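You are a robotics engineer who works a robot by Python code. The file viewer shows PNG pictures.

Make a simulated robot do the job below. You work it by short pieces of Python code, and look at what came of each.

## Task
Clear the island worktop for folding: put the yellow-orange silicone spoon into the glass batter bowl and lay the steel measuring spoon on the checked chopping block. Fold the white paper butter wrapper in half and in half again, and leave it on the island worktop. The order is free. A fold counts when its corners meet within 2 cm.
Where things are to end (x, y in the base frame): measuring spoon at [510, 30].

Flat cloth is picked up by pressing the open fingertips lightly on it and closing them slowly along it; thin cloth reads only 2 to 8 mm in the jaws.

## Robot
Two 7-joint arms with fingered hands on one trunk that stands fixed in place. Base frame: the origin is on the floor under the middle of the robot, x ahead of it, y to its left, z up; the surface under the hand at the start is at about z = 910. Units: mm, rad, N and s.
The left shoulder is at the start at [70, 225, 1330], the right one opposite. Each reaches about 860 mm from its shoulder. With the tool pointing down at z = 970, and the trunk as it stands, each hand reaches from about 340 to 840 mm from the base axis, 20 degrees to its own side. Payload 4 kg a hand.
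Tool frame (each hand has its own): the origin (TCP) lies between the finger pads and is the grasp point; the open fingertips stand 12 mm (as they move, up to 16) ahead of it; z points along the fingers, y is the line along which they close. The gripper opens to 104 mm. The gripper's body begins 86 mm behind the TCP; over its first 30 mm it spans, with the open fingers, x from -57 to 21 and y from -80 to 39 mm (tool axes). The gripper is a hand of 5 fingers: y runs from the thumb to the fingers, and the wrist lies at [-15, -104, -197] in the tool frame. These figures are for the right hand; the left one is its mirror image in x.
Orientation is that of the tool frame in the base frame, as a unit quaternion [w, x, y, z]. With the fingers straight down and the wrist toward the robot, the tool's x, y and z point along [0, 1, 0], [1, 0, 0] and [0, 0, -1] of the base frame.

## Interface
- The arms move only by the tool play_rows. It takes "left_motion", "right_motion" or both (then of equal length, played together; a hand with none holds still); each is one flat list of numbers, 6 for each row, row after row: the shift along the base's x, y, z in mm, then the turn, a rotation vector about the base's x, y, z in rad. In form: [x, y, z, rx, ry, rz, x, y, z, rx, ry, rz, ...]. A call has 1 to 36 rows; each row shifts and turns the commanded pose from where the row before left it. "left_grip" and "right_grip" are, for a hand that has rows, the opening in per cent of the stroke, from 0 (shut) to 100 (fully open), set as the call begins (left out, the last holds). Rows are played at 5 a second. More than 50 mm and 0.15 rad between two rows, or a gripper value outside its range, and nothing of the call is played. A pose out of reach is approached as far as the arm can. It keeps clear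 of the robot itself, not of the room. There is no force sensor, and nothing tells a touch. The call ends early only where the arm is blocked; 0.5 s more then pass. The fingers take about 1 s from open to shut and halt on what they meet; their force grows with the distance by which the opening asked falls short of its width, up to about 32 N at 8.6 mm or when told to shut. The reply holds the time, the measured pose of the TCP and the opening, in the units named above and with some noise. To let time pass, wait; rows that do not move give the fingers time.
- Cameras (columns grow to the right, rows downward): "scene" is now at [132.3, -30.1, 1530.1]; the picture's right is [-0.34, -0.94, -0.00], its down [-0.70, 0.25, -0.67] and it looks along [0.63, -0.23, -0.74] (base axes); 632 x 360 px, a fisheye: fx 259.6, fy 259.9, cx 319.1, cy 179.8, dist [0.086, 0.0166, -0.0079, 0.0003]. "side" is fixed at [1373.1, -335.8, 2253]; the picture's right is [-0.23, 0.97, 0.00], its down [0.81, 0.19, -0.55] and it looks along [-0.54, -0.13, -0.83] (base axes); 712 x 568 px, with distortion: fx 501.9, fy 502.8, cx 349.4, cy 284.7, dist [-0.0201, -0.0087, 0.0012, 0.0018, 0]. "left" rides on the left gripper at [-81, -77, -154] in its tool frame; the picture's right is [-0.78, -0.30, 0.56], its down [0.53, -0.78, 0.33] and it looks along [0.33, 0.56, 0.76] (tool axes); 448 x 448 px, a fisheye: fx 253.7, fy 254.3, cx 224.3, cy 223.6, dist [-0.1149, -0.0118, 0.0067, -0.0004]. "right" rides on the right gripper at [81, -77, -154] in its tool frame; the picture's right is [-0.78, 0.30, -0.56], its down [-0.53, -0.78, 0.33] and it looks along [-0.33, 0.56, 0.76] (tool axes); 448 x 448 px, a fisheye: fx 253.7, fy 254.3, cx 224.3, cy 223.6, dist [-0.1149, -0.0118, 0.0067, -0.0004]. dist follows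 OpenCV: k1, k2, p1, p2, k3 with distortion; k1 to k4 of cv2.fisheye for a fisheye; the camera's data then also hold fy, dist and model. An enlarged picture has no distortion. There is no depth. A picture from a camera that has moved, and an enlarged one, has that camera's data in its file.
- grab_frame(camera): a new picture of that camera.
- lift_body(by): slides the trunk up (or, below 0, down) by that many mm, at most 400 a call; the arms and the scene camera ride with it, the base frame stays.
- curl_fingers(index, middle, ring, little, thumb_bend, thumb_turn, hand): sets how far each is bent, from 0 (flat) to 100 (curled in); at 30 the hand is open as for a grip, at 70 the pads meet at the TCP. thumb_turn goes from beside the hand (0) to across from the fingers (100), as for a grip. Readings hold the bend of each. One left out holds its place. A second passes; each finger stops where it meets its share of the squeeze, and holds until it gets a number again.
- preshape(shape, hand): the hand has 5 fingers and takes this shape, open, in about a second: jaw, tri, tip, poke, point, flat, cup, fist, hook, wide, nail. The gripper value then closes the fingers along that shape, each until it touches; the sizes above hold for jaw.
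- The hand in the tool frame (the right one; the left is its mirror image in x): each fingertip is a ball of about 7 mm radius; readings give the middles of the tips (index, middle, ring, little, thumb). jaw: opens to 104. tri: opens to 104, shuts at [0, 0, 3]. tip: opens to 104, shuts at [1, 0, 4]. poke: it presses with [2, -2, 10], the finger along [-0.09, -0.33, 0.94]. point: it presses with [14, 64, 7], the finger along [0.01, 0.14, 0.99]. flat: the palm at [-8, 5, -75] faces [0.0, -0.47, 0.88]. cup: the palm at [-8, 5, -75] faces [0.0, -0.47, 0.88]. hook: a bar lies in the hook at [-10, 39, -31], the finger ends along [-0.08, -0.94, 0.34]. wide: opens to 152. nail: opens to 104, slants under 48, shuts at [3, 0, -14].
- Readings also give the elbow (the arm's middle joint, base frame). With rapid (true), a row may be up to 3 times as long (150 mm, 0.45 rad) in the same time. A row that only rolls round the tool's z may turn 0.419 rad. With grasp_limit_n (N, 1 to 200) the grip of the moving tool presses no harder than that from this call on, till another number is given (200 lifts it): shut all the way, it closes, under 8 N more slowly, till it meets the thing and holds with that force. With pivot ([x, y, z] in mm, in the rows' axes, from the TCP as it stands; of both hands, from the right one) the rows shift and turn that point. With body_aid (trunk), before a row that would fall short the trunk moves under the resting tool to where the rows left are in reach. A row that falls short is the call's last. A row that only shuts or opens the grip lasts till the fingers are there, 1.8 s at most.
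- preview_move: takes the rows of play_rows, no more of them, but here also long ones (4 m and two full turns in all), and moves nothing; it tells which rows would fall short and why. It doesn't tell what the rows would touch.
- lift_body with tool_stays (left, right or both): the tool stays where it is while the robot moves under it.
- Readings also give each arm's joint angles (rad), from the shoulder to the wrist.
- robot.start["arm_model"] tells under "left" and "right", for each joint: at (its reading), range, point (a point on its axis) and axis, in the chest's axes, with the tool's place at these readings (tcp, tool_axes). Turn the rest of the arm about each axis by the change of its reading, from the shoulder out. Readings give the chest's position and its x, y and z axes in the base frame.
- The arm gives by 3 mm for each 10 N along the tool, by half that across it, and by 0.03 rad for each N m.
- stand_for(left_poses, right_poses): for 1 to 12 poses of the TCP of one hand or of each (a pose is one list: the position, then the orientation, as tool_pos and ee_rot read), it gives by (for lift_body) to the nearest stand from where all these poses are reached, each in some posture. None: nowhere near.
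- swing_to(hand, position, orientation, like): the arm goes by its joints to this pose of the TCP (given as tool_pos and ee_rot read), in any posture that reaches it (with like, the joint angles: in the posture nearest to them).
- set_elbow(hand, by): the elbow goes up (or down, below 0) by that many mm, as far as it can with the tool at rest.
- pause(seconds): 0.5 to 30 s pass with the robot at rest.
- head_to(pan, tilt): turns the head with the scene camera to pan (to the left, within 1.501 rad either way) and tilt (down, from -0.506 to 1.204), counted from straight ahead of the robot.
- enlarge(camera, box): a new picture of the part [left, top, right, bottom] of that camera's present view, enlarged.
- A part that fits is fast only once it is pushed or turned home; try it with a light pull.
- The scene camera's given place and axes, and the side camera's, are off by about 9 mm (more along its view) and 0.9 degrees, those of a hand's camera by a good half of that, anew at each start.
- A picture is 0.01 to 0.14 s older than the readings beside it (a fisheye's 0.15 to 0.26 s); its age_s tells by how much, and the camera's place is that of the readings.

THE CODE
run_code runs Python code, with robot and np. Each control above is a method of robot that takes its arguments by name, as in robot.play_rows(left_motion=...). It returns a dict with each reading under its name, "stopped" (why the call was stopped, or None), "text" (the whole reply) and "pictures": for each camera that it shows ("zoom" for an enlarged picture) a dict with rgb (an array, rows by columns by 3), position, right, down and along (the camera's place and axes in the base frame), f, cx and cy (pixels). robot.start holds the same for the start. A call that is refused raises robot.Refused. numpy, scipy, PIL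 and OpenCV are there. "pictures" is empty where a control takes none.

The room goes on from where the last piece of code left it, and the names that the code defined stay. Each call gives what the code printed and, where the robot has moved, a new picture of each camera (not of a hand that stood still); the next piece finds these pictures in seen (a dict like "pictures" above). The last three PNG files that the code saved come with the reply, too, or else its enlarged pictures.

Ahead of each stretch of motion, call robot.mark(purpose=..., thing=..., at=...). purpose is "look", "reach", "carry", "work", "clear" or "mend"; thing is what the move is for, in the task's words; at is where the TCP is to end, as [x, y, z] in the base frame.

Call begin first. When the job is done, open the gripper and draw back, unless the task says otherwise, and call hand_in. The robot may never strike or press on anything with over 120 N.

Request:
begin()

```text
The code runs in /workdir/runs/start0.
time: 0.0
left_tool_pos: [581.2, 74.5, 1372.9]
left_ee_rot: [0.0, 0.707, 0.707, 0.0]
left_gripper_width: 103.5
left_shape: jaw
left_bend: [30.0, 30.0, 30.0, 30.0, 30.0, 97.0]
left_fingertips: [[-6.8, 58.4, 3.1], [11.6, 59.4, 4.1], [27.2, 59.9, -0.3], [43.2, 57.6, -19.0], [0.3, -59.0, 1.5]]
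left_joint angles: [1.691, 0.328, -0.956, 1.52, 1.019, -1.92, 0.935]
left_elbow: [382.9, 316.4, 1378.3]
right_tool_pos: [455.0, -396.6, 1390.9]
right_ee_rot: [-0.001, 0.707, 0.707, 0.0]
right_gripper_width: 103.7
right_shape: jaw
right_bend: [30.0, 30.0, 30.0, 30.0, 30.0, 97.0]
right_fingertips: [[5.7, 57.6, 3.1], [-10.8, 58.4, 4.0], [-28.8, 59.0, -0.5], [-43.3, 58.0, -19.9], [0.1, -59.1, 2.5]]
right_joint angles: [1.447, 1.133, -0.461, 1.819, 1.353, -2.011, 0.464]
right_elbow: [218.4, -519.9, 1330.0]
trunk travel left (down, up): [-825.0, 115.0]
chest position: [0.5, -0.5, 1329.4]
chest axes: [[1.0, 0.0004, -0.0002], [-0.0004, 1.0, 0.0001], [0.0002, -0.0001, 1.0]]
head pan, tilt: [-0.349, 0.84]
at 0 s; pictures: scene, right, left, side
```

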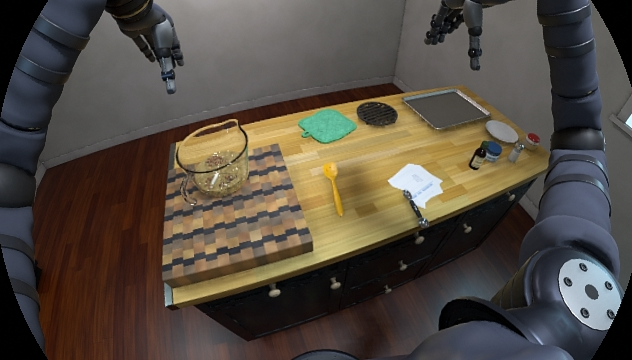

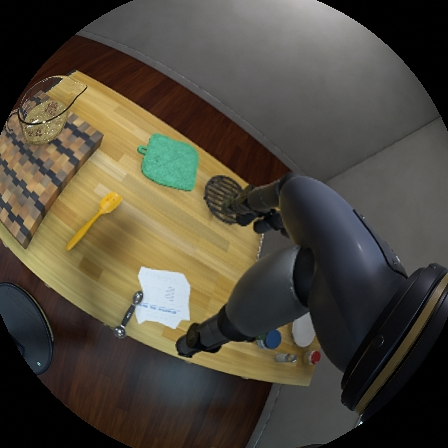

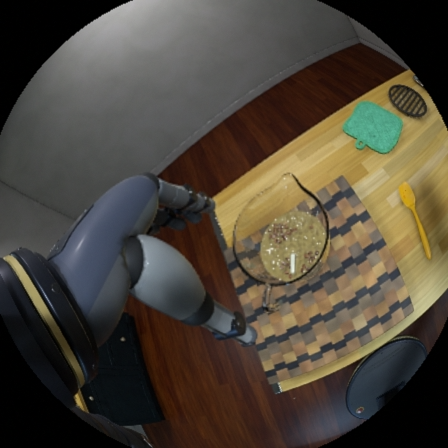

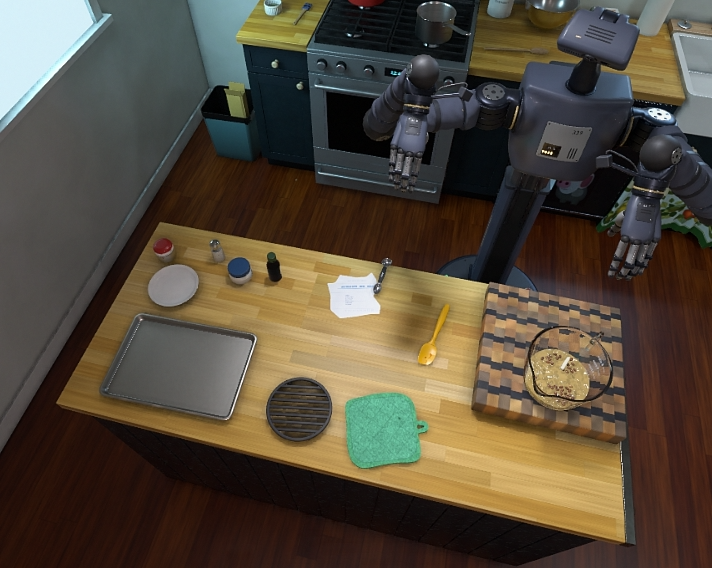

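```python
import numpy as np, cv2, json
from PIL import Image
S=robot.start
print(S.keys())
for k,v in S['pictures'].items():
    print(k,{a:(b if a!='rgb' else b.shape) for a,b in v.items()})
print(json.dumps(S['arm_model'],default=str))
z1=robot.enlarge(camera='scene',box=[370,145,460,235])
print({a:(b if a!='rgb' else b.shape) for a,b in z1['pictures']['zoom'].items()})
z2=robot.enlarge(camera='side',box=[310,240,410,340])
z3=robot.enlarge(camera='right',box=[100,250,200,350])
```

```text
dict_keys(['stopped', 'text', 'time', 'left_tool_pos', 'left_ee_rot', 'left_gripper_width', 'left_shape', 'left_bend', 'left_fingertips', 'left_joint angles', 'left_elbow', 'right_tool_pos', 'right_ee_rot', 'right_gripper_width', 'right_shape', 'right_bend', 'right_fingertips', 'right_joint angles', 'right_elbow', 'trunk travel left (down, up)', 'chest position', 'chest axes', 'head pan, tilt', 'pictures', 'arm_model'])
scene {'position': array([ 132.3,  -30.1, 1530.1]), 'right': array([-3.422e-01, -9.396e-01, -1.000e-04]), 'down': array([-0.6994,  0.2548, -0.6677]), 'along': array([ 0.6274, -0.2285, -0.7444]), 'f': 259.6, 'cx': 319.1, 'cy': 179.8, 'fy': 259.9, 'dist': array([ 0.086 ,  0.0166, -0.0079,  0.0003]), 'model': 'fisheye', 'age_s': 0.175, 'rgb': (360, 632, 3)}
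right {'position': array([ 378.4, -315.2, 1545. ]), 'right': array([ 0.2976, -0.7755,  0.5568]), 'down': array([-0.7764, -0.536 , -0.3316]), 'along': array([ 0.5556, -0.3335, -0.7616]), 'f': 253.7, 'cx': 224.3, 'cy': 223.6, 'fy': 254.3, 'dist': array([-0.1149, -0.0118,  0.0067, -0.0004]), 'model': 'fisheye', 'age_s': 0.19, 'rgb': (448, 448, 3)}
left {'position': array([ 505. ,   -7.3, 1526.5]), 'right': array([-0.2952, -0.7761, -0.5573]), 'down': array([-0.7768,  0.5345, -0.3328]), 'along': array([ 0.5561,  0.3346, -0.7607]), 'f': 253.7, 'cx': 224.3, 'cy': 223.6, 'fy': 254.3, 'dist': array([-0.1149, -0.0118,  0.0067, -0.0004]), 'model': 'fisheye', 'age_s': 0.189, 'rgb': (448, 448, 3)}
side {'position': array([1373.1, -335.8, 2253. ]), 'right': array([-0.2266,  0.974 ,  0.    ]), 'down': array([ 0.8106,  0.1886, -0.5543]), 'along': array([-0.5399, -0.1256, -0.8323]), 'f': 501.9, 'cx': 349.4, 'cy': 284.7, 'fy': 502.8, 'dist': array([-0.0201, -0.0087,  0.0012,  0.0018,  0.    ]), 'model': 'radial', 'age_s': 0.1, 'rgb': (568, 712, 3)}
{"left": {"at": [1.6907, 0.32847, -0.95679, 1.51966, 1.0184, -1.91916, 0.93462], "range": [[-1.15192, 2.96706], [-0.40143, 2.56563], [-2.56563, 2.56563], [0.03491, 2.51327], [-2.86234, 2.86234], [-2.00713, 2.00713], [-3.00197, 3.00197]], "point": [[69.7, 155.2, 0.1], [69.7, 225.2, 0.0], [162.8, 257.1, 11.3], [383.7, 316.2, 49.5], [426.1, 248.4, 111.6], [476.8, 89.0, 239.9], [509.9, 89.0, 196.0]], "axis": [[0.0, -1.0, 0.0001], [-0.1199, 0.0001, 0.9928], [-0.9397, -0.3227, -0.1134], [0.2825, -0.5454, -0.7891], [-0.2406, 0.7561, -0.6087], [-0.6423, -0.5942, -0.4842], [-0.6019, 0.0, 0.7985]], "slides": [false, false, false, false, false, false, false], "tcp": [581.3, 74.0, 42.7], "tool_axes": [[-0.0001, 1.0, 0.0], [1.0, 0.0001, 0.0002], [0.0002, 0.0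, -1.0]]}, "right": {"at": [1.44775, 1.13237, -0.46094, 1.81933, 1.35263, -2.0101, 0.46391], "range": [[-1.15192, 2.96706], [-0.40143, 2.56563], [-2.56563, 2.56563], [0.03491, 2.51327], [-2.86234, 2.86234], [-2.00713, 2.00713], [-3.00197, 3.00197]], "point": [[69.7, -154.8, 0.1], [69.7, -224.8, 0.1], [111.5, -314.5, -5.0], [219.0, -519.8, -0.2], [268.4, -496.2, 84.9], [350.6, -410.6, 259.1], [383.7, -410.6, 215.1]], "axis": [[0.0, -1.0, 0.0001], [-0.1226, -0.0001, -0.9925], [0.4214, -0.9054, -0.0519], [-0.7502, -0.3802, 0.5409], [0.3902, 0.4059, 0.8264], [0.3588, -0.8937, 0.2695], [0.6015, 0.0006, -0.7989]], "slides": [false, false, false, false, false, false, false], "tcp": [455.0, -395.5, 61.8], "tool_axes": [[-0.0015, 1.0, -0.0003], [1.0, 0.0015, -0.0004], [-0.0004, -0.0003, -1.0]]}}
{'position': array([ 132.3,  -30.1, 1530.1]), 'right': array([-3.422e-01, -9.396e-01, -1.000e-04]), 'down': array([-0.6994,  0.2548, -0.6677]), 'along': array([ 0.6274, -0.2285, -0.7444]), 'f': 1603.2, 'cx': -318.0, 'cy': 246.5, 'age_s': 0.175, 'rgb': (632, 632, 3)}
at 0 s; pictures: 002_zoom.png, 003_zoom.png, 004_zoom.png
```

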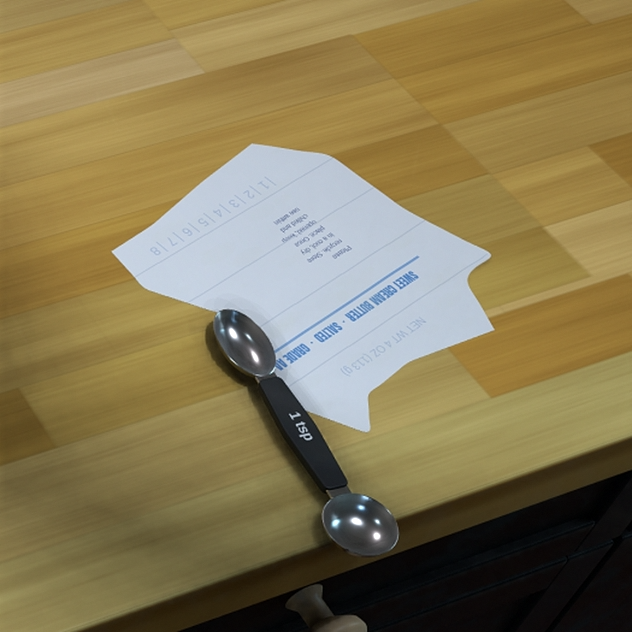

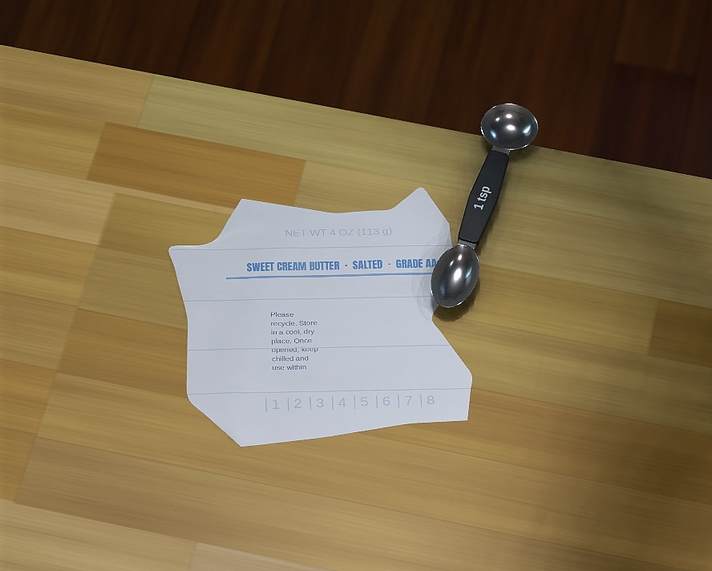

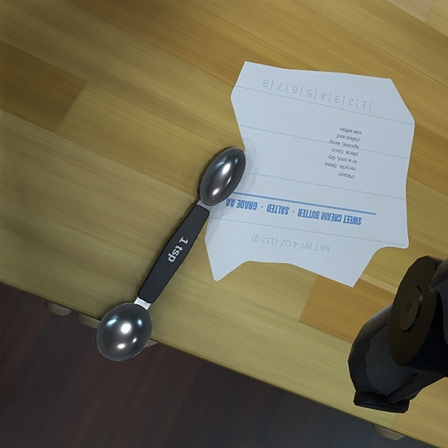

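```python
from scipy.spatial.transform import Rotation as Rot
def ray(p,uv):
    u,v=uv
    fx=p['f']; fy=p.get('fy',fx)
    x=(u-p['cx'])/fx; y=(v-p['cy'])/fy
    if 'dist' in p:
        K=np.array([[fx,0,p['cx']],[0,fy,p['cy']],[0,0,1.]])
        if p.get('model')=='fisheye':
            rd=np.hypot(x,y); k=p['dist']; t=rd
            for i in range(30):
                t2=t*t
                f=t*(1+k[0]*t2+k[1]*t2**2+k[2]*t2**3+k[3]*t2**4)-rd
                df=1+3*k[0]*t2+5*k[1]*t2**2+7*k[2]*t2**3+9*k[3]*t2**4
                t-=f/df
            d=np.array([np.sin(t)*x/max(rd,1e-9),np.sin(t)*y/max(rd,1e-9),np.cos(t)])
        else:
            q=cv2.undistortPoints(np.array([[[u,v]]],float),K,np.array(p['dist']))[0,0]
            d=np.array([q[0],q[1],1.])
    else: d=np.array([x,y,1.])
    w=d[0]*np.array(p['right'])+d[1]*np.array(p['down'])+d[2]*np.array(p['along'])
    return np.array(p['position'],float), w/np.linalg.norm(w)
def onz(p,uv,z):
    o,d=ray(p,uv); return o+d*(z-o[2])/d[2]
def tri(*obs):
    A=np.zeros((3,3)); b=np.zeros(3); R=[]
    for p,uv in obs:
        o,d=ray(p,uv); M=np.eye(3)-np.outer(d,d); A+=M; b+=M@o; R.append((o,M))
    X=np.linalg.solve(A,b)
    return X,[round(float(np.linalg.norm(M@(X-o))),1) for o,M in R]
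def proj(p,X):
    X=np.atleast_2d(np.array(X,float))-np.array(p['position'])
    c=np.stack([X@np.array(p['right']),X@np.array(p['down']),X@np.array(p['along'])],1)
    fx=p['f']; fy=p.get('fy',fx)
    if 'dist' in p and p.get('model')=='fisheye':
        r=np.hypot(c[:,0],c[:,1]); t=np.arctan2(r,c[:,2]); k=p['dist']; t2=t*t
        td=t*(1+k[0]*t2+k[1]*t2**2+k[2]*t2**3+k[3]*t2**4)
        x=c[:,0]/np.maximum(r,1e-9)*td; y=c[:,1]/np.maximum(r,1e-9)*td
    else:
        x=c[:,0]/c[:,2]; y=c[:,1]/c[:,2]
        if 'dist' in p:
            k1,k2,p1,p2,k3=p['dist']; r2=x*x+y*y; s=1+k1*r2+k2*r2*r2+k3*r2**3
            x,y=x*s+2*p1*x*y+p2*(r2+2*x*x), y*s+p1*(r2+2*y*y)+2*p2*x*y
    return np.stack([x*fx+p['cx'],y*fy+p['cy']],1)
np.set_printoptions(precision=1,suppress=True,linewidth=160)
A=z1['pictures']['zoom'];B=z2['pictures']['zoom'];C=z3['pictures']['zoom']
pts={'far_l':[(111,250),(468,420),(245,62)],
'far_r':[(252,144),(241,446),(391,79)],
'near_r':[(494,330),(241,199),(353,287)],
'near_l':[(367,431),(421,187),(217,280)],
'tip_r':[(490,256),(169,248),(408,246)],
'h_near':[(337,488),(500,151),(144,300)],
'h_far':[(268,377),(467,243),(204,207)]}
for k,(a,b,c) in pts.items():
    print(k,tri((A,a),(B,b),(C,c)),tri((A,a),(B,b))[0],tri((C,c),(B,b))[0],tri((A,a),(C,c))[0], onz(A,a,910),onz(B,b,910),onz(C,c,910))
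y1=robot.enlarge(camera='scene',box=[295,150,375,230])['pictures']['zoom']
y2=robot.enlarge(camera='side',box=[390,290,480,380])['pictures']['zoom']
y3=robot.enlarge(camera='right',box=[55,180,135,260])['pictures']['zoom']
```

```text
far_l (array([ 577.9, -423.5,  904.7]), [7.2, 3.7, 7.2]) [ 580.4 -427.1  905.6] [ 577.1 -421.3  895.1] [ 564.6 -414.6  929.6] [ 576.5 -428.6  910. ] [ 585.3 -423.1  910. ] [ 572.7 -416.1  910. ]
far_r (array([ 622.6, -539.6,  903.2]), [6.0, 2.3, 6.1]) [ 623.7 -542.7  904.2] [ 622.8 -538.1  897.4] [ 610.5 -528.2  923.9] [ 618.7 -541.6  910. ] [ 628.9 -539.   910. ] [ 618.3 -530.9  910. ]
near_r (array([ 464.7, -577.7,  904.8]), [5.3, 2.9, 6.0]) [ 467.2 -580.2  906.4] [ 462.2 -578.2  894.7] [ 457.4 -565.   925.6] [ 464.7 -580.1  910. ] [ 471.6 -577.3  910. ] [ 460.7 -570.1  910. ]
near_l (array([ 433.7, -479. ,  907. ]), [5.6, 3.7, 6.5]) [ 436.6 -481.9  907.8] [ 430.3 -478.8  894.8] [ 427.  -469.3  928.2] [ 434.8 -483.6  910. ] [ 440.2 -479.2  910. ] [ 429.4 -472.9  910. ]
tip_r (array([ 507.4, -609.3,  904.2]), [4.9, 2.2, 5.4]) [ 508.9 -611.8  905.6] [ 506.2 -609.3  897. ] [ 499.9 -597.   922.5] [ 505.8 -610.5  910. ] [ 513.4 -608.9  910. ] [ 504.1 -601.   910. ]
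h_near (array([ 406.2, -438.6,  918.6]), [5.8, 4.2, 7.1]) [ 409.5 -441.9  919.1] [ 402.  -438.   904.8] [ 400.  -429.7  940.4] [ 412.8 -451.3  910. ] [ 405.1 -440.   910. ] [ 402.1 -434.6  910. ]
h_far (array([ 471.5, -445.4,  916.6]), [6.6, 4.2, 7.1]) [ 474.7 -448.7  917.5] [ 468.7 -444.3  904.1] [ 462.5 -436.   940.2] [ 478.1 -458.   910. ] [ 472.1 -446.1  910. ] [ 468.1 -440.8  910. ]
at 0 s; pictures: 005_zoom.png, 006_zoom.png, 007_zoom.png
```

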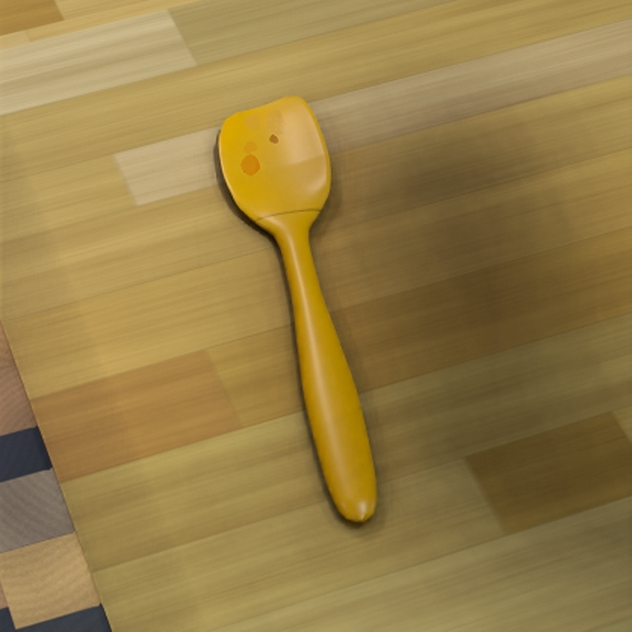

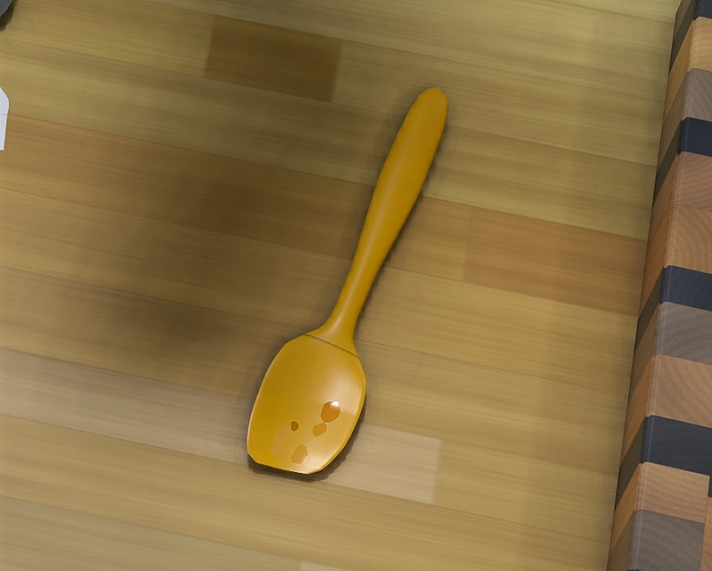

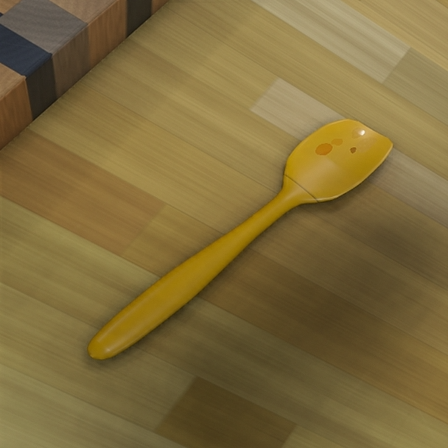

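```python
b1=robot.enlarge(camera='scene',box=[150,110,330,290])['pictures']['zoom']
b2=robot.enlarge(camera='side',box=[455,270,645,460])['pictures']['zoom']
b3=robot.enlarge(camera='left',box=[200,160,440,400])['pictures']['zoom']
```

```text
at 0 s; pictures: 008_zoom.png, 009_zoom.png, 010_zoom.png
```

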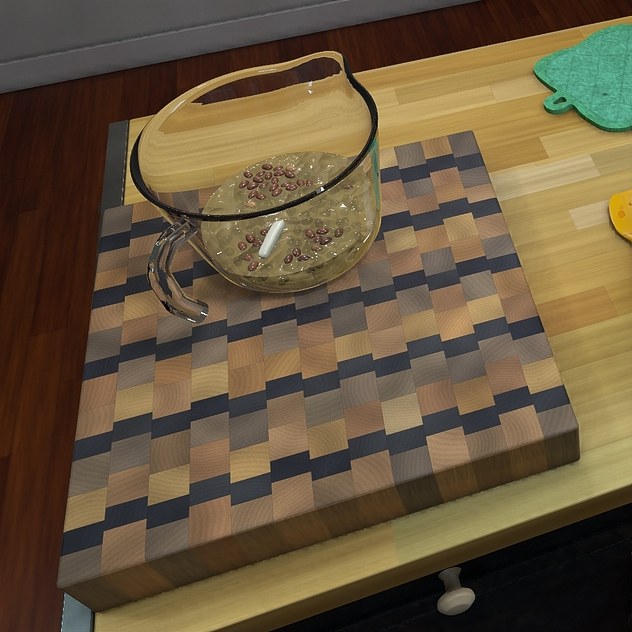

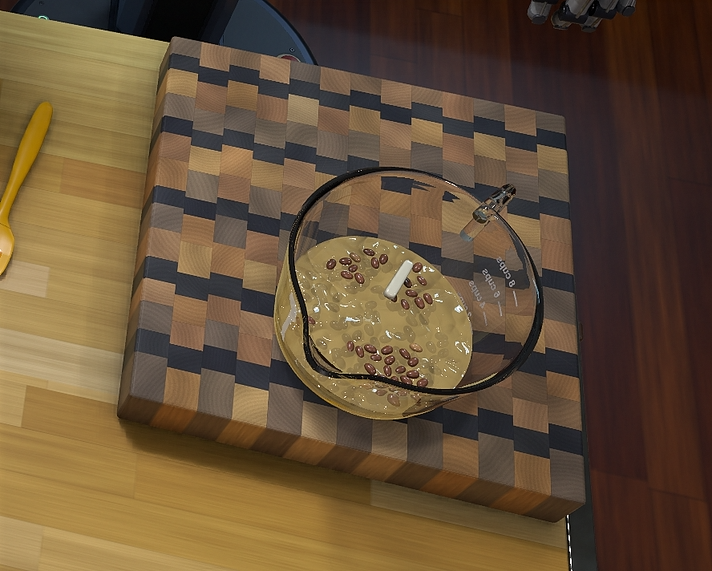

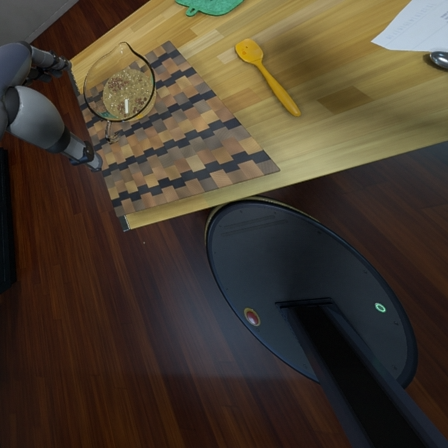

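```python
b4=robot.enlarge(camera='left',box=[220,160,360,320])['pictures']['zoom']
b5=robot.enlarge(camera='right',box=[0,60,130,250])['pictures']['zoom']
b6=robot.enlarge(camera='left',box=[340,160,448,330])['pictures']['zoom']
```

```text
at 0 s; pictures: 011_zoom.png, 012_zoom.png, 013_zoom.png
```

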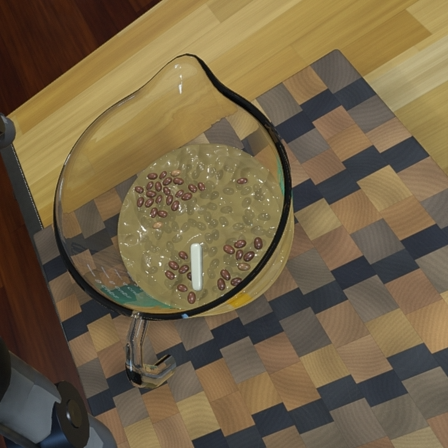

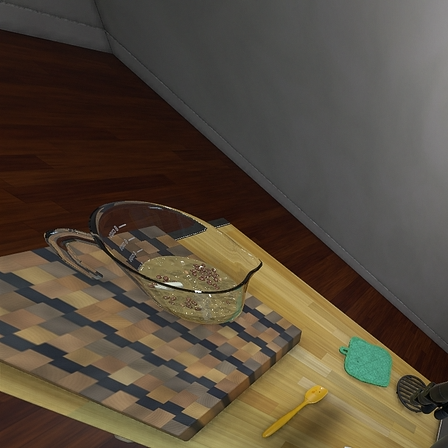

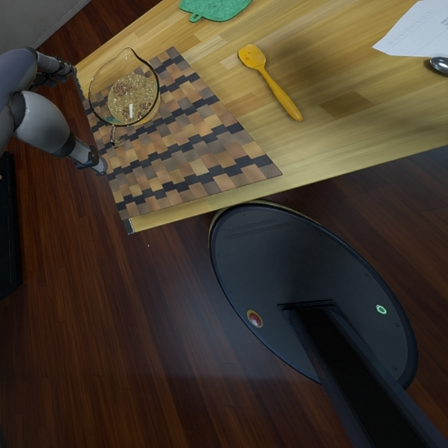

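```python
from scipy.optimize import least_squares
CAM={'scene':0,'side':1,'right':2,'left':3}
corr=np.zeros((4,6))
def fix(p,cam,c=None):
    c=(corr if c is None else c)[CAM[cam]]
    R=np.stack([p['right'],p['down'],p['along']],1).astype(float)
    u,s,vt=np.linalg.svd(R); R=u@vt
    q=dict(p); q['position']=np.array(p['position'])+R@c[:3]
    R2=R@Rot.from_rotvec(c[3:]).as_matrix()
    q['right'],q['down'],q['along']=R2.T
    return q
OBS=[] # name, cam, pic, uv
FLAT=set(); KNOWN={}
def add(name,flat,*o):
    for cam,p,uv in o: OBS.append((name,cam,{k:v for k,v in p.items() if k!='rgb'},np.array(uv,float)))
    if flat: FLAT.add(name)
for k,(a,b,c) in pts.items(): add(k,False,('scene',A,a),('side',B,b),('right',C,c))
for i,(a,b,c) in enumerate([((114,154),(437,503),(276,78)),((135,204),(441,438),(249,105)),((208,349),(464,283),(165,205)),((243,426),(471,205),(126,254)),((466,456),(331,101),(197,376)),((502,532),(341,40),(155,430)),((612,413),(203,76),(297,427))]):
    add('w%d'%i,True,('scene',y1,a),('side',y2,b),('right',y3,c))
add('w10',True,('scene',A,(491,398)),('side',B,(306,160)),('right',C,(301,325)))
add('w11',True,('scene',A,(590,279)),('side',B,(114,193)))
add('spot',False,('scene',y1,(250,165)),('side',y2,(329,412)),('right',y3,(323,149)))
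add('spot2',False,('scene',y1,(274,139)),('side',y2,(294,426)),('right',y3,(353,150)))
add('bl_fr',False,('scene',b1,(472,130)),('side',b2,(130,397)),('left',b4,(336,49)),('right',b5,(301,331)))
add('bl_nr',False,('scene',b1,(578,428)),('side',b2,(172,38)),('left',b6,(283,174)),('right',b5,(191,429)))
add('bl_nl',False,('scene',b1,(57,585)),('side',b2,(565,115)),('left',b6,(120,220)))
add('stick_a',False,('scene',b1,(279,222)),('side',b2,(390,294)),('left',b4,(196,245)))
add('spout',False,('scene',b1,(336,53)),('side',b2,(311,366)),('left',b4,(189,55)),('right',b5,(262,262)))
def show(p,name,marks=(),scale=1):
    im=np.ascontiguousarray(p['rgb']).copy()
    if scale!=1: im=cv2.resize(im,None,fx=scale,fy=scale,interpolation=cv2.INTER_CUBIC)
    for m in marks:
        for uv in proj(p,m): cv2.circle(im,(int((uv[0]+.5)*scale),int((uv[1]+.5)*scale)),2,(255,0,0),-1)
    Image.fromarray(im).save(name)
def bundle(verbose=True):
    global corr,PT,ZT
    names=sorted({o[0] for o in OBS})
    X0=[]
    for n in names:
        oo=[(fix(o[2],o[1]),o[3]) for o in OBS if o[0]==n]
        X0.append(KNOWN[n][0] if n in KNOWN else tri(*oo)[0] if len(oo)>1 else onz(oo[0][0],oo[0][1],910))
    x0=np.concatenate([corr.ravel(),[908],np.ravel(X0)])
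    sig=np.array([[4,4,7,.009,.009,.009]]*2+[[2.5,2.5,4,.005,.005,.005]]*2)
    def res(x,split=False):
        c=x[:24].reshape(4,6); zt=x[24]; X=dict(zip(names,x[25:].reshape(-1,3)))
        r=[]
        for n,cam,p,uv in OBS:
            r.append((proj(fix(p,cam,c),X[n])[0]-uv)/1.5)
        if split: return r
        r.append((c/sig).ravel()); r.append([(zt-910)/6])
        r.append([(X[n][2]-zt)/0.3 for n in names if n in FLAT])
        for n in KNOWN: r.append((X[n]-KNOWN[n][0])/KNOWN[n][1])
        return np.concatenate(r)
    s=least_squares(res,x0,x_scale='jac',loss='soft_l1',f_scale=2)
    corr=s.x[:24].reshape(4,6); ZT=s.x[24]; PT=dict(zip(names,s.x[25:].reshape(-1,3)))
    if verbose:
        print('zt',ZT); print(corr[:,:3],np.degrees(corr[:,3:]))
        for (n,cam,p,uv),r in zip(OBS,res(s.x,True)):
            if np.linalg.norm(r)>1.5: print('  bad',n,cam,r*1.5)
        for n in names: print(n,PT[n])
bundle()
h1=robot.enlarge(camera='scene',box=[410,0,500,80])['pictures']['zoom']
h2=robot.enlarge(camera='side',box=[365,120,445,200])['pictures']['zoom']
h3=robot.enlarge(camera='scene',box=[120,10,210,100])['pictures']['zoom']
```

```text
zt 908.431318842663
[[ -3.1  -0.5 -15.8]
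 [  0.8  -0.2   2.4]
 [  1.9  -0.9   6.4]
 [  0.7   1.5  -1.6]] [[ 0.1 -0.5  0.1]
 [ 0.1 -0.  -0. ]
 [-0.   0.6  0.2]
 [-0.1  0.1 -0. ]]
  bad w0 scene [-2.2  0.4]
  bad w1 side [1.9 1.5]
  bad w1 right [0.2 3.7]
  bad w2 side [-1.4 -3.5]
  bad w3 right [-3.6  0.8]
  bad w10 right [-1.4 -2.4]
  bad bl_nr right [-11.    5.7]
bl_fr [ 826.1 -117.8  963.5]
bl_nl [434.6 278.  967.5]
bl_nr [ 428.6 -111.9  962.8]
far_l [ 581.6 -424.4  909.2]
far_r [ 625.7 -539.9  908.9]
h_far [ 475.1 -446.7  919.8]
h_near [ 409.6 -440.2  920.4]
near_l [ 437.1 -480.3  909.6]
near_r [ 468.  -578.5  908.9]
spot [ 687.9 -249.9  913.1]
spot2 [ 698.8 -265.1  913.5]
spout [ 823.6   -0.1 1098.4]
stick_a [ 699.1   90.2 1014.2]
tip_r [ 510.3 -609.8  909. ]
w0 [ 719.1 -196.8  908.4]
w1 [ 687.4 -197.1  908.5]
w10 [ 432.8 -549.5  908.5]
w11 [ 479.9 -649.4  908.3]
w2 [ 602.1 -198.   908.3]
w3 [ 561.5 -198.9  908.4]
w4 [ 517.8 -273.3  908.5]
w5 [ 481.6 -272.2  908.5]
w6 [ 517.3 -336.5  908.4]
at 0 s; pictures: 014_zoom.png, 015_zoom.png, 016_zoom.png
```

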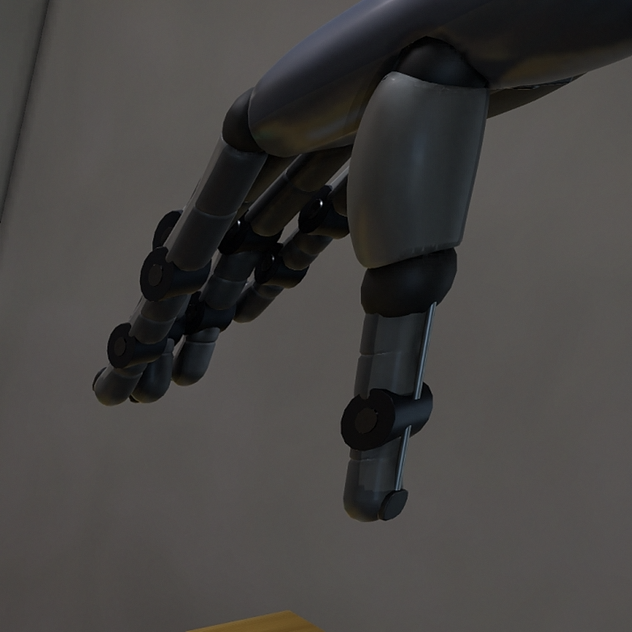

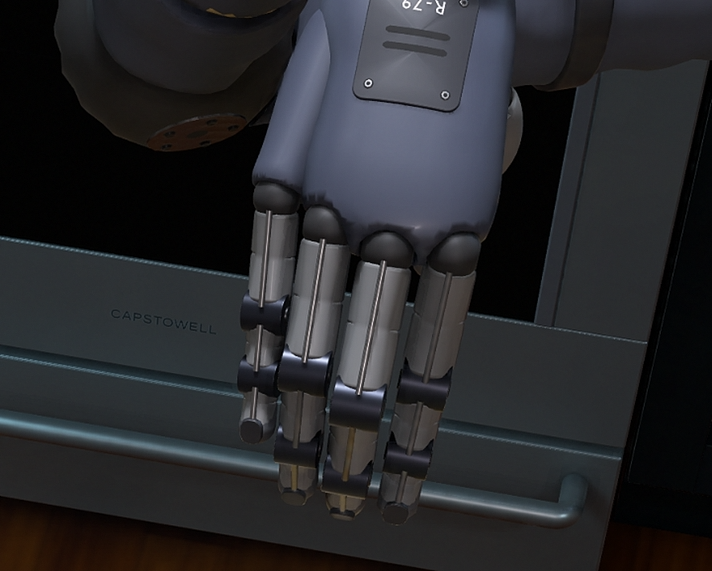

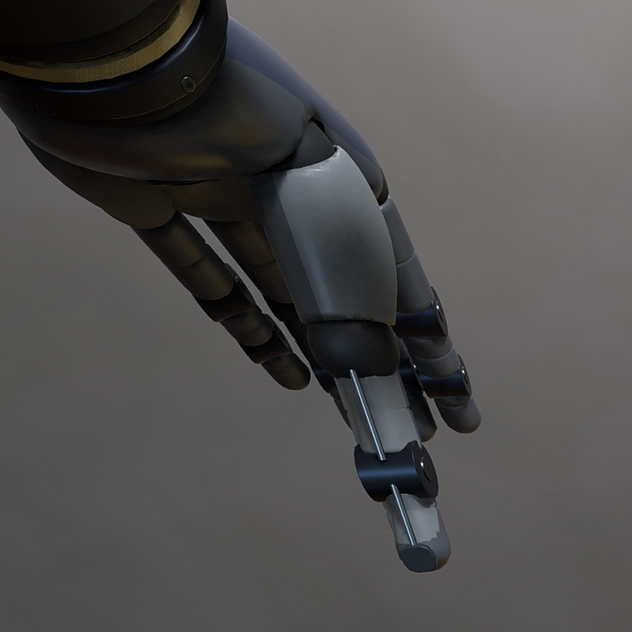

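```python
def Rq(q): return Rot.from_quat([q[1],q[2],q[3],q[0]])
def tips(r,h):
    return np.array(r[h+'_tool_pos'])+Rq(r[h+'_ee_rot']).apply(np.array(r[h+'_fingertips']))
TR=tips(S,'right');TL=tips(S,'left')
print(proj(fix(h1,'scene'),TR)); print(proj(h1,TR))
print(proj(fix(h2,'side'),TR)); print(proj(fix(h3,'scene'),TL)); print(proj(h3,TL))
g1=robot.enlarge(camera='right',box=[165,310,225,370])['pictures']['zoom']
g2=robot.enlarge(camera='right',box=[215,180,295,250])['pictures']['zoom']
g3=robot.enlarge(camera='side',box=[595,220,675,295])['pictures']['zoom']
print(proj(fix(g1,'right'),TR),proj(g1,TR)); print(proj(fix(g2,'right'),TR),proj(g2,TR)); print(proj(fix(g3,'side'),TL))
```

```text
[[131.3 394.7]
 [165.2 391.3]
 [207.6 371.9]
 [262.4 309.4]
 [386.9 509.8]]
[[133.3 367.2]
 [168.1 364.3]
 [211.7 344.6]
 [268.8 279.4]
 [400.2 483.2]]
[[384.5 493.5]
 [335.1 489.1]
 [282.7 471.9]
 [244.2 420.4]
 [423.1 254.7]]
[[469.8 416.3]
 [420.5 424.8]
 [371.1 418.3]
 [296.6 373.6]
 [429.6 550.7]]
[[423.5 386.1]
 [371.5 394.5]
 [319.  387. ]
 [238.5 338.5]
 [373.4 522.3]]
[[ 446.5 -520.7]
 [ 517.4 -469.6]
 [ 610.6 -425.8]
 [ 751.3 -412. ]
 [ 216.8  248. ]] [[ 469.7 -523.6]
 [ 538.2 -473.6]
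 [ 628.9 -430.7]
 [ 766.2 -417.1]
 [ 251.4  210.9]]
[[  94.1  204.7]
 [ 169.6  259.1]
 [ 268.9  305.7]
 [ 418.8  320.4]
 [-150.6 1023.5]] [[ 118.7  201.6]
 [ 191.8  254.8]
 [ 288.4  300.6]
 [ 434.7  315. ]
 [-113.8  984. ]]
[[154.4 399. ]
 [220.4 415.9]
 [285.  418.7]
 [375.4 384.3]
 [160.4  89.4]]
at 0 s; pictures: 017_zoom.png, 018_zoom.png, 019_zoom.png
```

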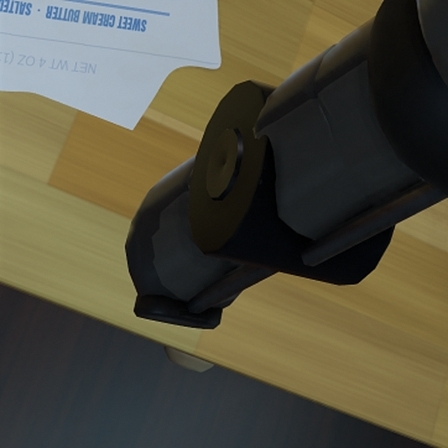

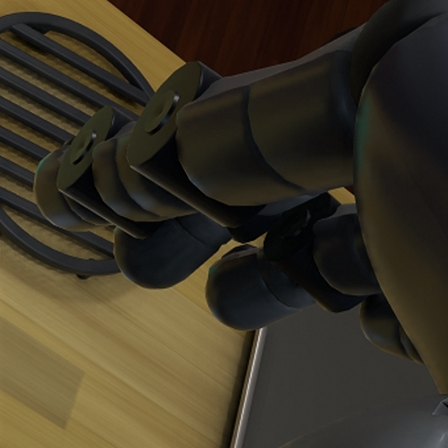

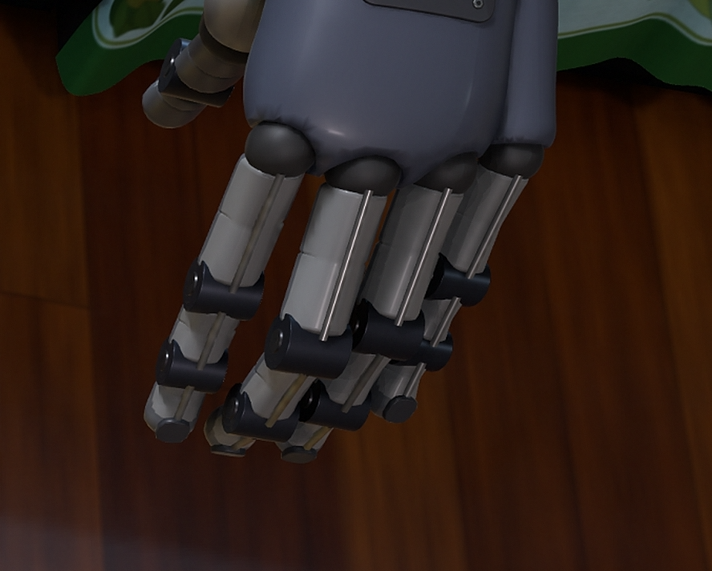

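```python
OBS[:]=[o for o in OBS if not (o[0]=='bl_nr' and o[1]=='right')]
def known(n,X,s,*o):
    KNOWN[n]=(np.array(X),s); add(n,False,*o)
known('Ri',TR[0],1.2,('scene',h1,(111,387)),('side',h2,(399,503)))
known('Rm',TR[1],1.2,('scene',h1,(149,384)),('side',h2,(346,498)))
known('Rr',TR[2],1.2,('scene',h1,(191,366)),('side',h2,(295,484)))
known('Rt',TR[4],1.2,('scene',h1,(368,496)))
known('Li',TL[0],1.2,('scene',h3,(461,413)),('side',g3,(169,415)))
known('Ll',TL[3],1.2,('scene',h3,(291,371)),('side',g3,(393,398)))
known('Lt',TL[4],1.2,('scene',h3,(423,545)),('side',g3,(167,103)))
# hand camera sees own tips (tool-frame exact up to reading noise)
known('Rt2',TR[4],1.0,('right',g1,(188,256)))
known('Ri2',TR[0],1.0,('right',g2,(76,189)))
known('Rm2',TR[1],1.0,('right',g2,(156,247)))
known('Rr2',TR[2],1.0,('right',g2,(246,290)))
bundle()
```

```text
zt 907.3483069217149
[[  2.5   4.2 -17.6]
 [ -4.9  -4.5   4.2]
 [  5.7  -0.2   8. ]
 [  2.    2.1  -4.3]] [[ 0.3 -0.6  0.1]
 [ 0.   0.1 -0.1]
 [-0.4  0.3  0.1]
 [-0.2  0.4 -0. ]]
  bad w1 side [1.8 1.9]
  bad w1 right [0.  3.4]
  bad w2 side [-1.5 -3.1]
  bad w3 right [-4.   1.4]
  bad w10 right [-1.6 -2.5]
  bad Ll scene [-2.5 -0.5]
Li [ 640.1   68.1 1369.3]
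Ll [ 638.6  118.1 1391.6]
Lt [ 522.2   73.7 1370.6]
Ri [ 513.2 -389.7 1388.2]
Ri2 [ 512.8 -390.6 1387.8]
Rm [ 513.7 -407.4 1387.2]
Rm2 [ 513.4 -407.7 1387. ]
Rr [ 514.5 -425.2 1391.1]
Rr2 [ 514.2 -424.2 1390.7]
Rt [ 396.2 -396.7 1389.7]
Rt2 [ 394.3 -397.1 1388.7]
bl_fr [ 822.7 -121.1  962.8]
bl_nl [430.4 275.5 966.4]
bl_nr [ 423.  -114.4  962.3]
far_l [ 578.1 -427.7  908. ]
far_r [ 622.2 -543.3  907.8]
h_far [ 471.5 -450.1  918.5]
h_near [ 405.8 -443.5  919. ]
near_l [ 433.4 -483.7  908.3]
near_r [ 464.3 -581.9  907.5]
spot [ 684.4 -253.1  912.2]
spot2 [ 695.3 -268.4  912.6]
spout [ 820.4   -3.2 1097.8]
stick_a [ 695.5   87.4 1013.5]
tip_r [ 506.8 -613.2  907.6]
w0 [ 715.7 -200.   907.3]
w1 [ 684.1 -200.3  907.4]
w10 [ 429.1 -552.8  907.4]
w11 [ 476.4 -652.8  907.2]
w2 [ 598.6 -201.1  907.3]
w3 [ 557.9 -202.   907.4]
w4 [ 514.2 -276.4  907.4]
w5 [ 477.9 -275.4  907.4]
w6 [ 513.6 -339.7  907.3]
at 0 s; pictures: none, as the robot has not moved
```

```python
def ortho(p,cam,xr,yr,z,s=3,name=None,grid=20,marks=()):
    # picture: up = +x, right = -y
    xs=np.arange(xr[1],xr[0],-1/s); ys=np.arange(yr[1],yr[0],-1/s)
    Y,X=np.meshgrid(ys,xs)
    uv=proj(fix(p,cam),np.stack([X.ravel(),Y.ravel(),np.full(X.size,z)],1)).astype(np.float32)
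    im=cv2.remap(np.ascontiguousarray(p['rgb']),uv[:,0].reshape(X.shape),uv[:,1].reshape(X.shape),cv2.INTER_CUBIC)
    raw=im.copy()
    if grid:
        ov=im.copy()
        for x in range(int(np.ceil(xr[0]/grid)*grid),int(xr[1]),grid):
            v=int((xr[1]-x)*s); cv2.line(ov,(0,v),(im.shape[1],v),(255,255,255),1)
        for y in range(int(np.ceil(yr[0]/grid)*grid),int(yr[1]),grid):
            u=int((yr[1]-y)*s); cv2.line(ov,(u,0),(u,im.shape[0]),(255,255,255),1)
        im=cv2.addWeighted(im,.8,ov,.2,0)
        for x in range(int(np.ceil(xr[0]/grid)*grid),int(xr[1]),grid):
            cv2.putText(im,str(x),(0,int((xr[1]-x)*s)),0,.35,(255,0,0),1)
        for y in range(int(np.ceil(yr[0]/grid)*grid),int(yr[1]),grid):
            cv2.putText(im,str(y),(int((yr[1]-y)*s)-14,10),0,.35,(255,0,0),1)
    for m in marks: cv2.circle(im,(int((yr[1]-m[1])*s),int((xr[1]-m[0])*s)),3,(255,0,0),-1)
    if name: Image.fromarray(im).save(name)
    return raw
raw=ortho(B,'side',(360,660),(-660,-400),ZT+.5,3,'o1.png')
ortho(y2,'side',(460,760),(-340,-160),ZT+8,3,'o2.png')
# paper outline
hsv=cv2.cvtColor(raw,cv2.COLOR_RGB2HSV)
m=((raw[...,2]>120)&(raw[...,2].astype(int)>raw[...,0]-10)).astype(np.uint8)
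cs,_=cv2.findContours(m,cv2.RETR_EXTERNAL,cv2.CHAIN_APPROX_NONE); c=max(cs,key=cv2.contourArea)
ap=cv2.approxPolyDP(c,3,True)[:,0]
print(np.stack([660-ap[:,1]/3,-400-ap[:,0]/3],1))
# rim
rim_b2=[(290,260),(300,215),(340,180),(390,169),(440,177),(490,207),(525,250),(541,305),(525,355),(490,383),(440,392)]
rim_b4=[(55,222),(62,170),(85,130),(65,262),(100,299),(170,317),(230,303),(272,262),(289,200),(282,150),(250,110)]
rim_b1=[(133,165),(150,198),(210,218),(280,210),(345,175),(375,125),(160,112)]
def rr(x):
    r=[]
    for p,cam,L in((b2,'side',rim_b2),(b4,'left',rim_b4),(b1,'scene',rim_b1)):
        for uv in L: r.append(np.linalg.norm(onz(fix(p,cam),uv,x[2])[:2]-x[:2])-x[3])
    return r
s=least_squares(rr,[720,90,1100,100]); print('rim',s.x,np.std(s.fun))
bat_b4=[(118,215),(135,172),(200,143),(255,160),(278,195),(135,275)]
bat_b2=[(310,252),(355,236),(410,250),(455,295),(471,345),(458,380)]
def rr2(x):
    return [np.linalg.norm(onz(fix(p,cam),uv,x[2])[:2]-x[:2])-x[3] for p,cam,L in((b2,'side',bat_b2),(b4,'left',bat_b4)) for uv in L]
s2=least_squares(rr2,[720,90,1010,80]); print('batter',s2.x,np.std(s2.fun))
for n,a,b,c in [('end',(362,519),(436,90),(92,353)),('neck',(293,240),(342,318),(281,206)),('tipL',(226,120),(318,472),(356,121)),('tipR',(301,98),(252,461),(392,145))]:
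    print(n,tri((fix(y1,'scene'),a),(fix(y2,'side'),b),(fix(y3,'right'),c)))
for n,a,b,c in [('round',(360,524),(510,127),(124,332)),('oval',(244,343),(455,275),(223,176)),('1tsp',(301,426),(483,198),(179,250))]:
    print(n,tri((fix(A,'scene'),a),(fix(B,'side'),b),(fix(C,'right'),c)))
print(tri((fix(b1,'scene'),(204,310)),(fix(b4,'left'),(168,362))),tri((fix(b1,'scene'),(262,254)),(fix(b4,'left'),(197,288)),(fix(b2,'side'),(409,264))))
```

```text
[[ 621.7 -544. ]
 [ 606.7 -503. ]
 [ 587.7 -460.3]
 [ 577.7 -428.7]
 [ 553.7 -430.7]
 [ 548.7 -432.3]
 [ 519.  -460.3]
 [ 514.3 -460. ]
 [ 508.3 -462.7]
 [ 503.  -462.7]
 [ 489.3 -466.3]
 [ 476.  -463.3]
 [ 469.7 -458.3]
 [ 456.7 -462.7]
 [ 451.  -466.3]
 [ 433.3 -483.7]
 [ 452.  -497.3]
 [ 461.3 -524.7]
 [ 464.3 -581. ]
 [ 490.  -587.3]
 [ 496.7 -590.7]
 [ 500.3 -595.7]
 [ 504.  -609.7]
 [ 506.7 -613.3]
 [ 551.  -591. ]
 [ 599.  -578.7]]
rim [ 718.3   78.8 1097.8  102.3] 1.4330767503633188
batter [ 721.3   77.5 1014.6   78.9] 1.3413053738981917
end (array([ 499.2, -226. ,  912.6]), [0.9, 0.7, 1.4])
neck (array([ 634.5, -254.2,  913. ]), [1.9, 0.6, 2.0])
tipL (array([ 716. , -255.3,  911. ]), [1.9, 1.4, 2.9])
tipR (array([ 715.8, -286.9,  912. ]), [2.3, 2.4, 0.5])
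round (array([ 386.3, -441.7,  917.9]), [0.8, 0.7, 0.3])
oval (array([ 494.4, -451.9,  918. ]), [0.3, 0.2, 0.5])
1tsp (array([ 440.6, -447.4,  920. ]), [0.3, 0.7, 0.4])
(array([ 616. ,  159.2, 1006.8]), [1.2, 1.2]) (array([ 660.5,  105.1, 1012.1]), [0.7, 0.9, 0.4])
at 0 s; pictures: o1.png, o2.png
```

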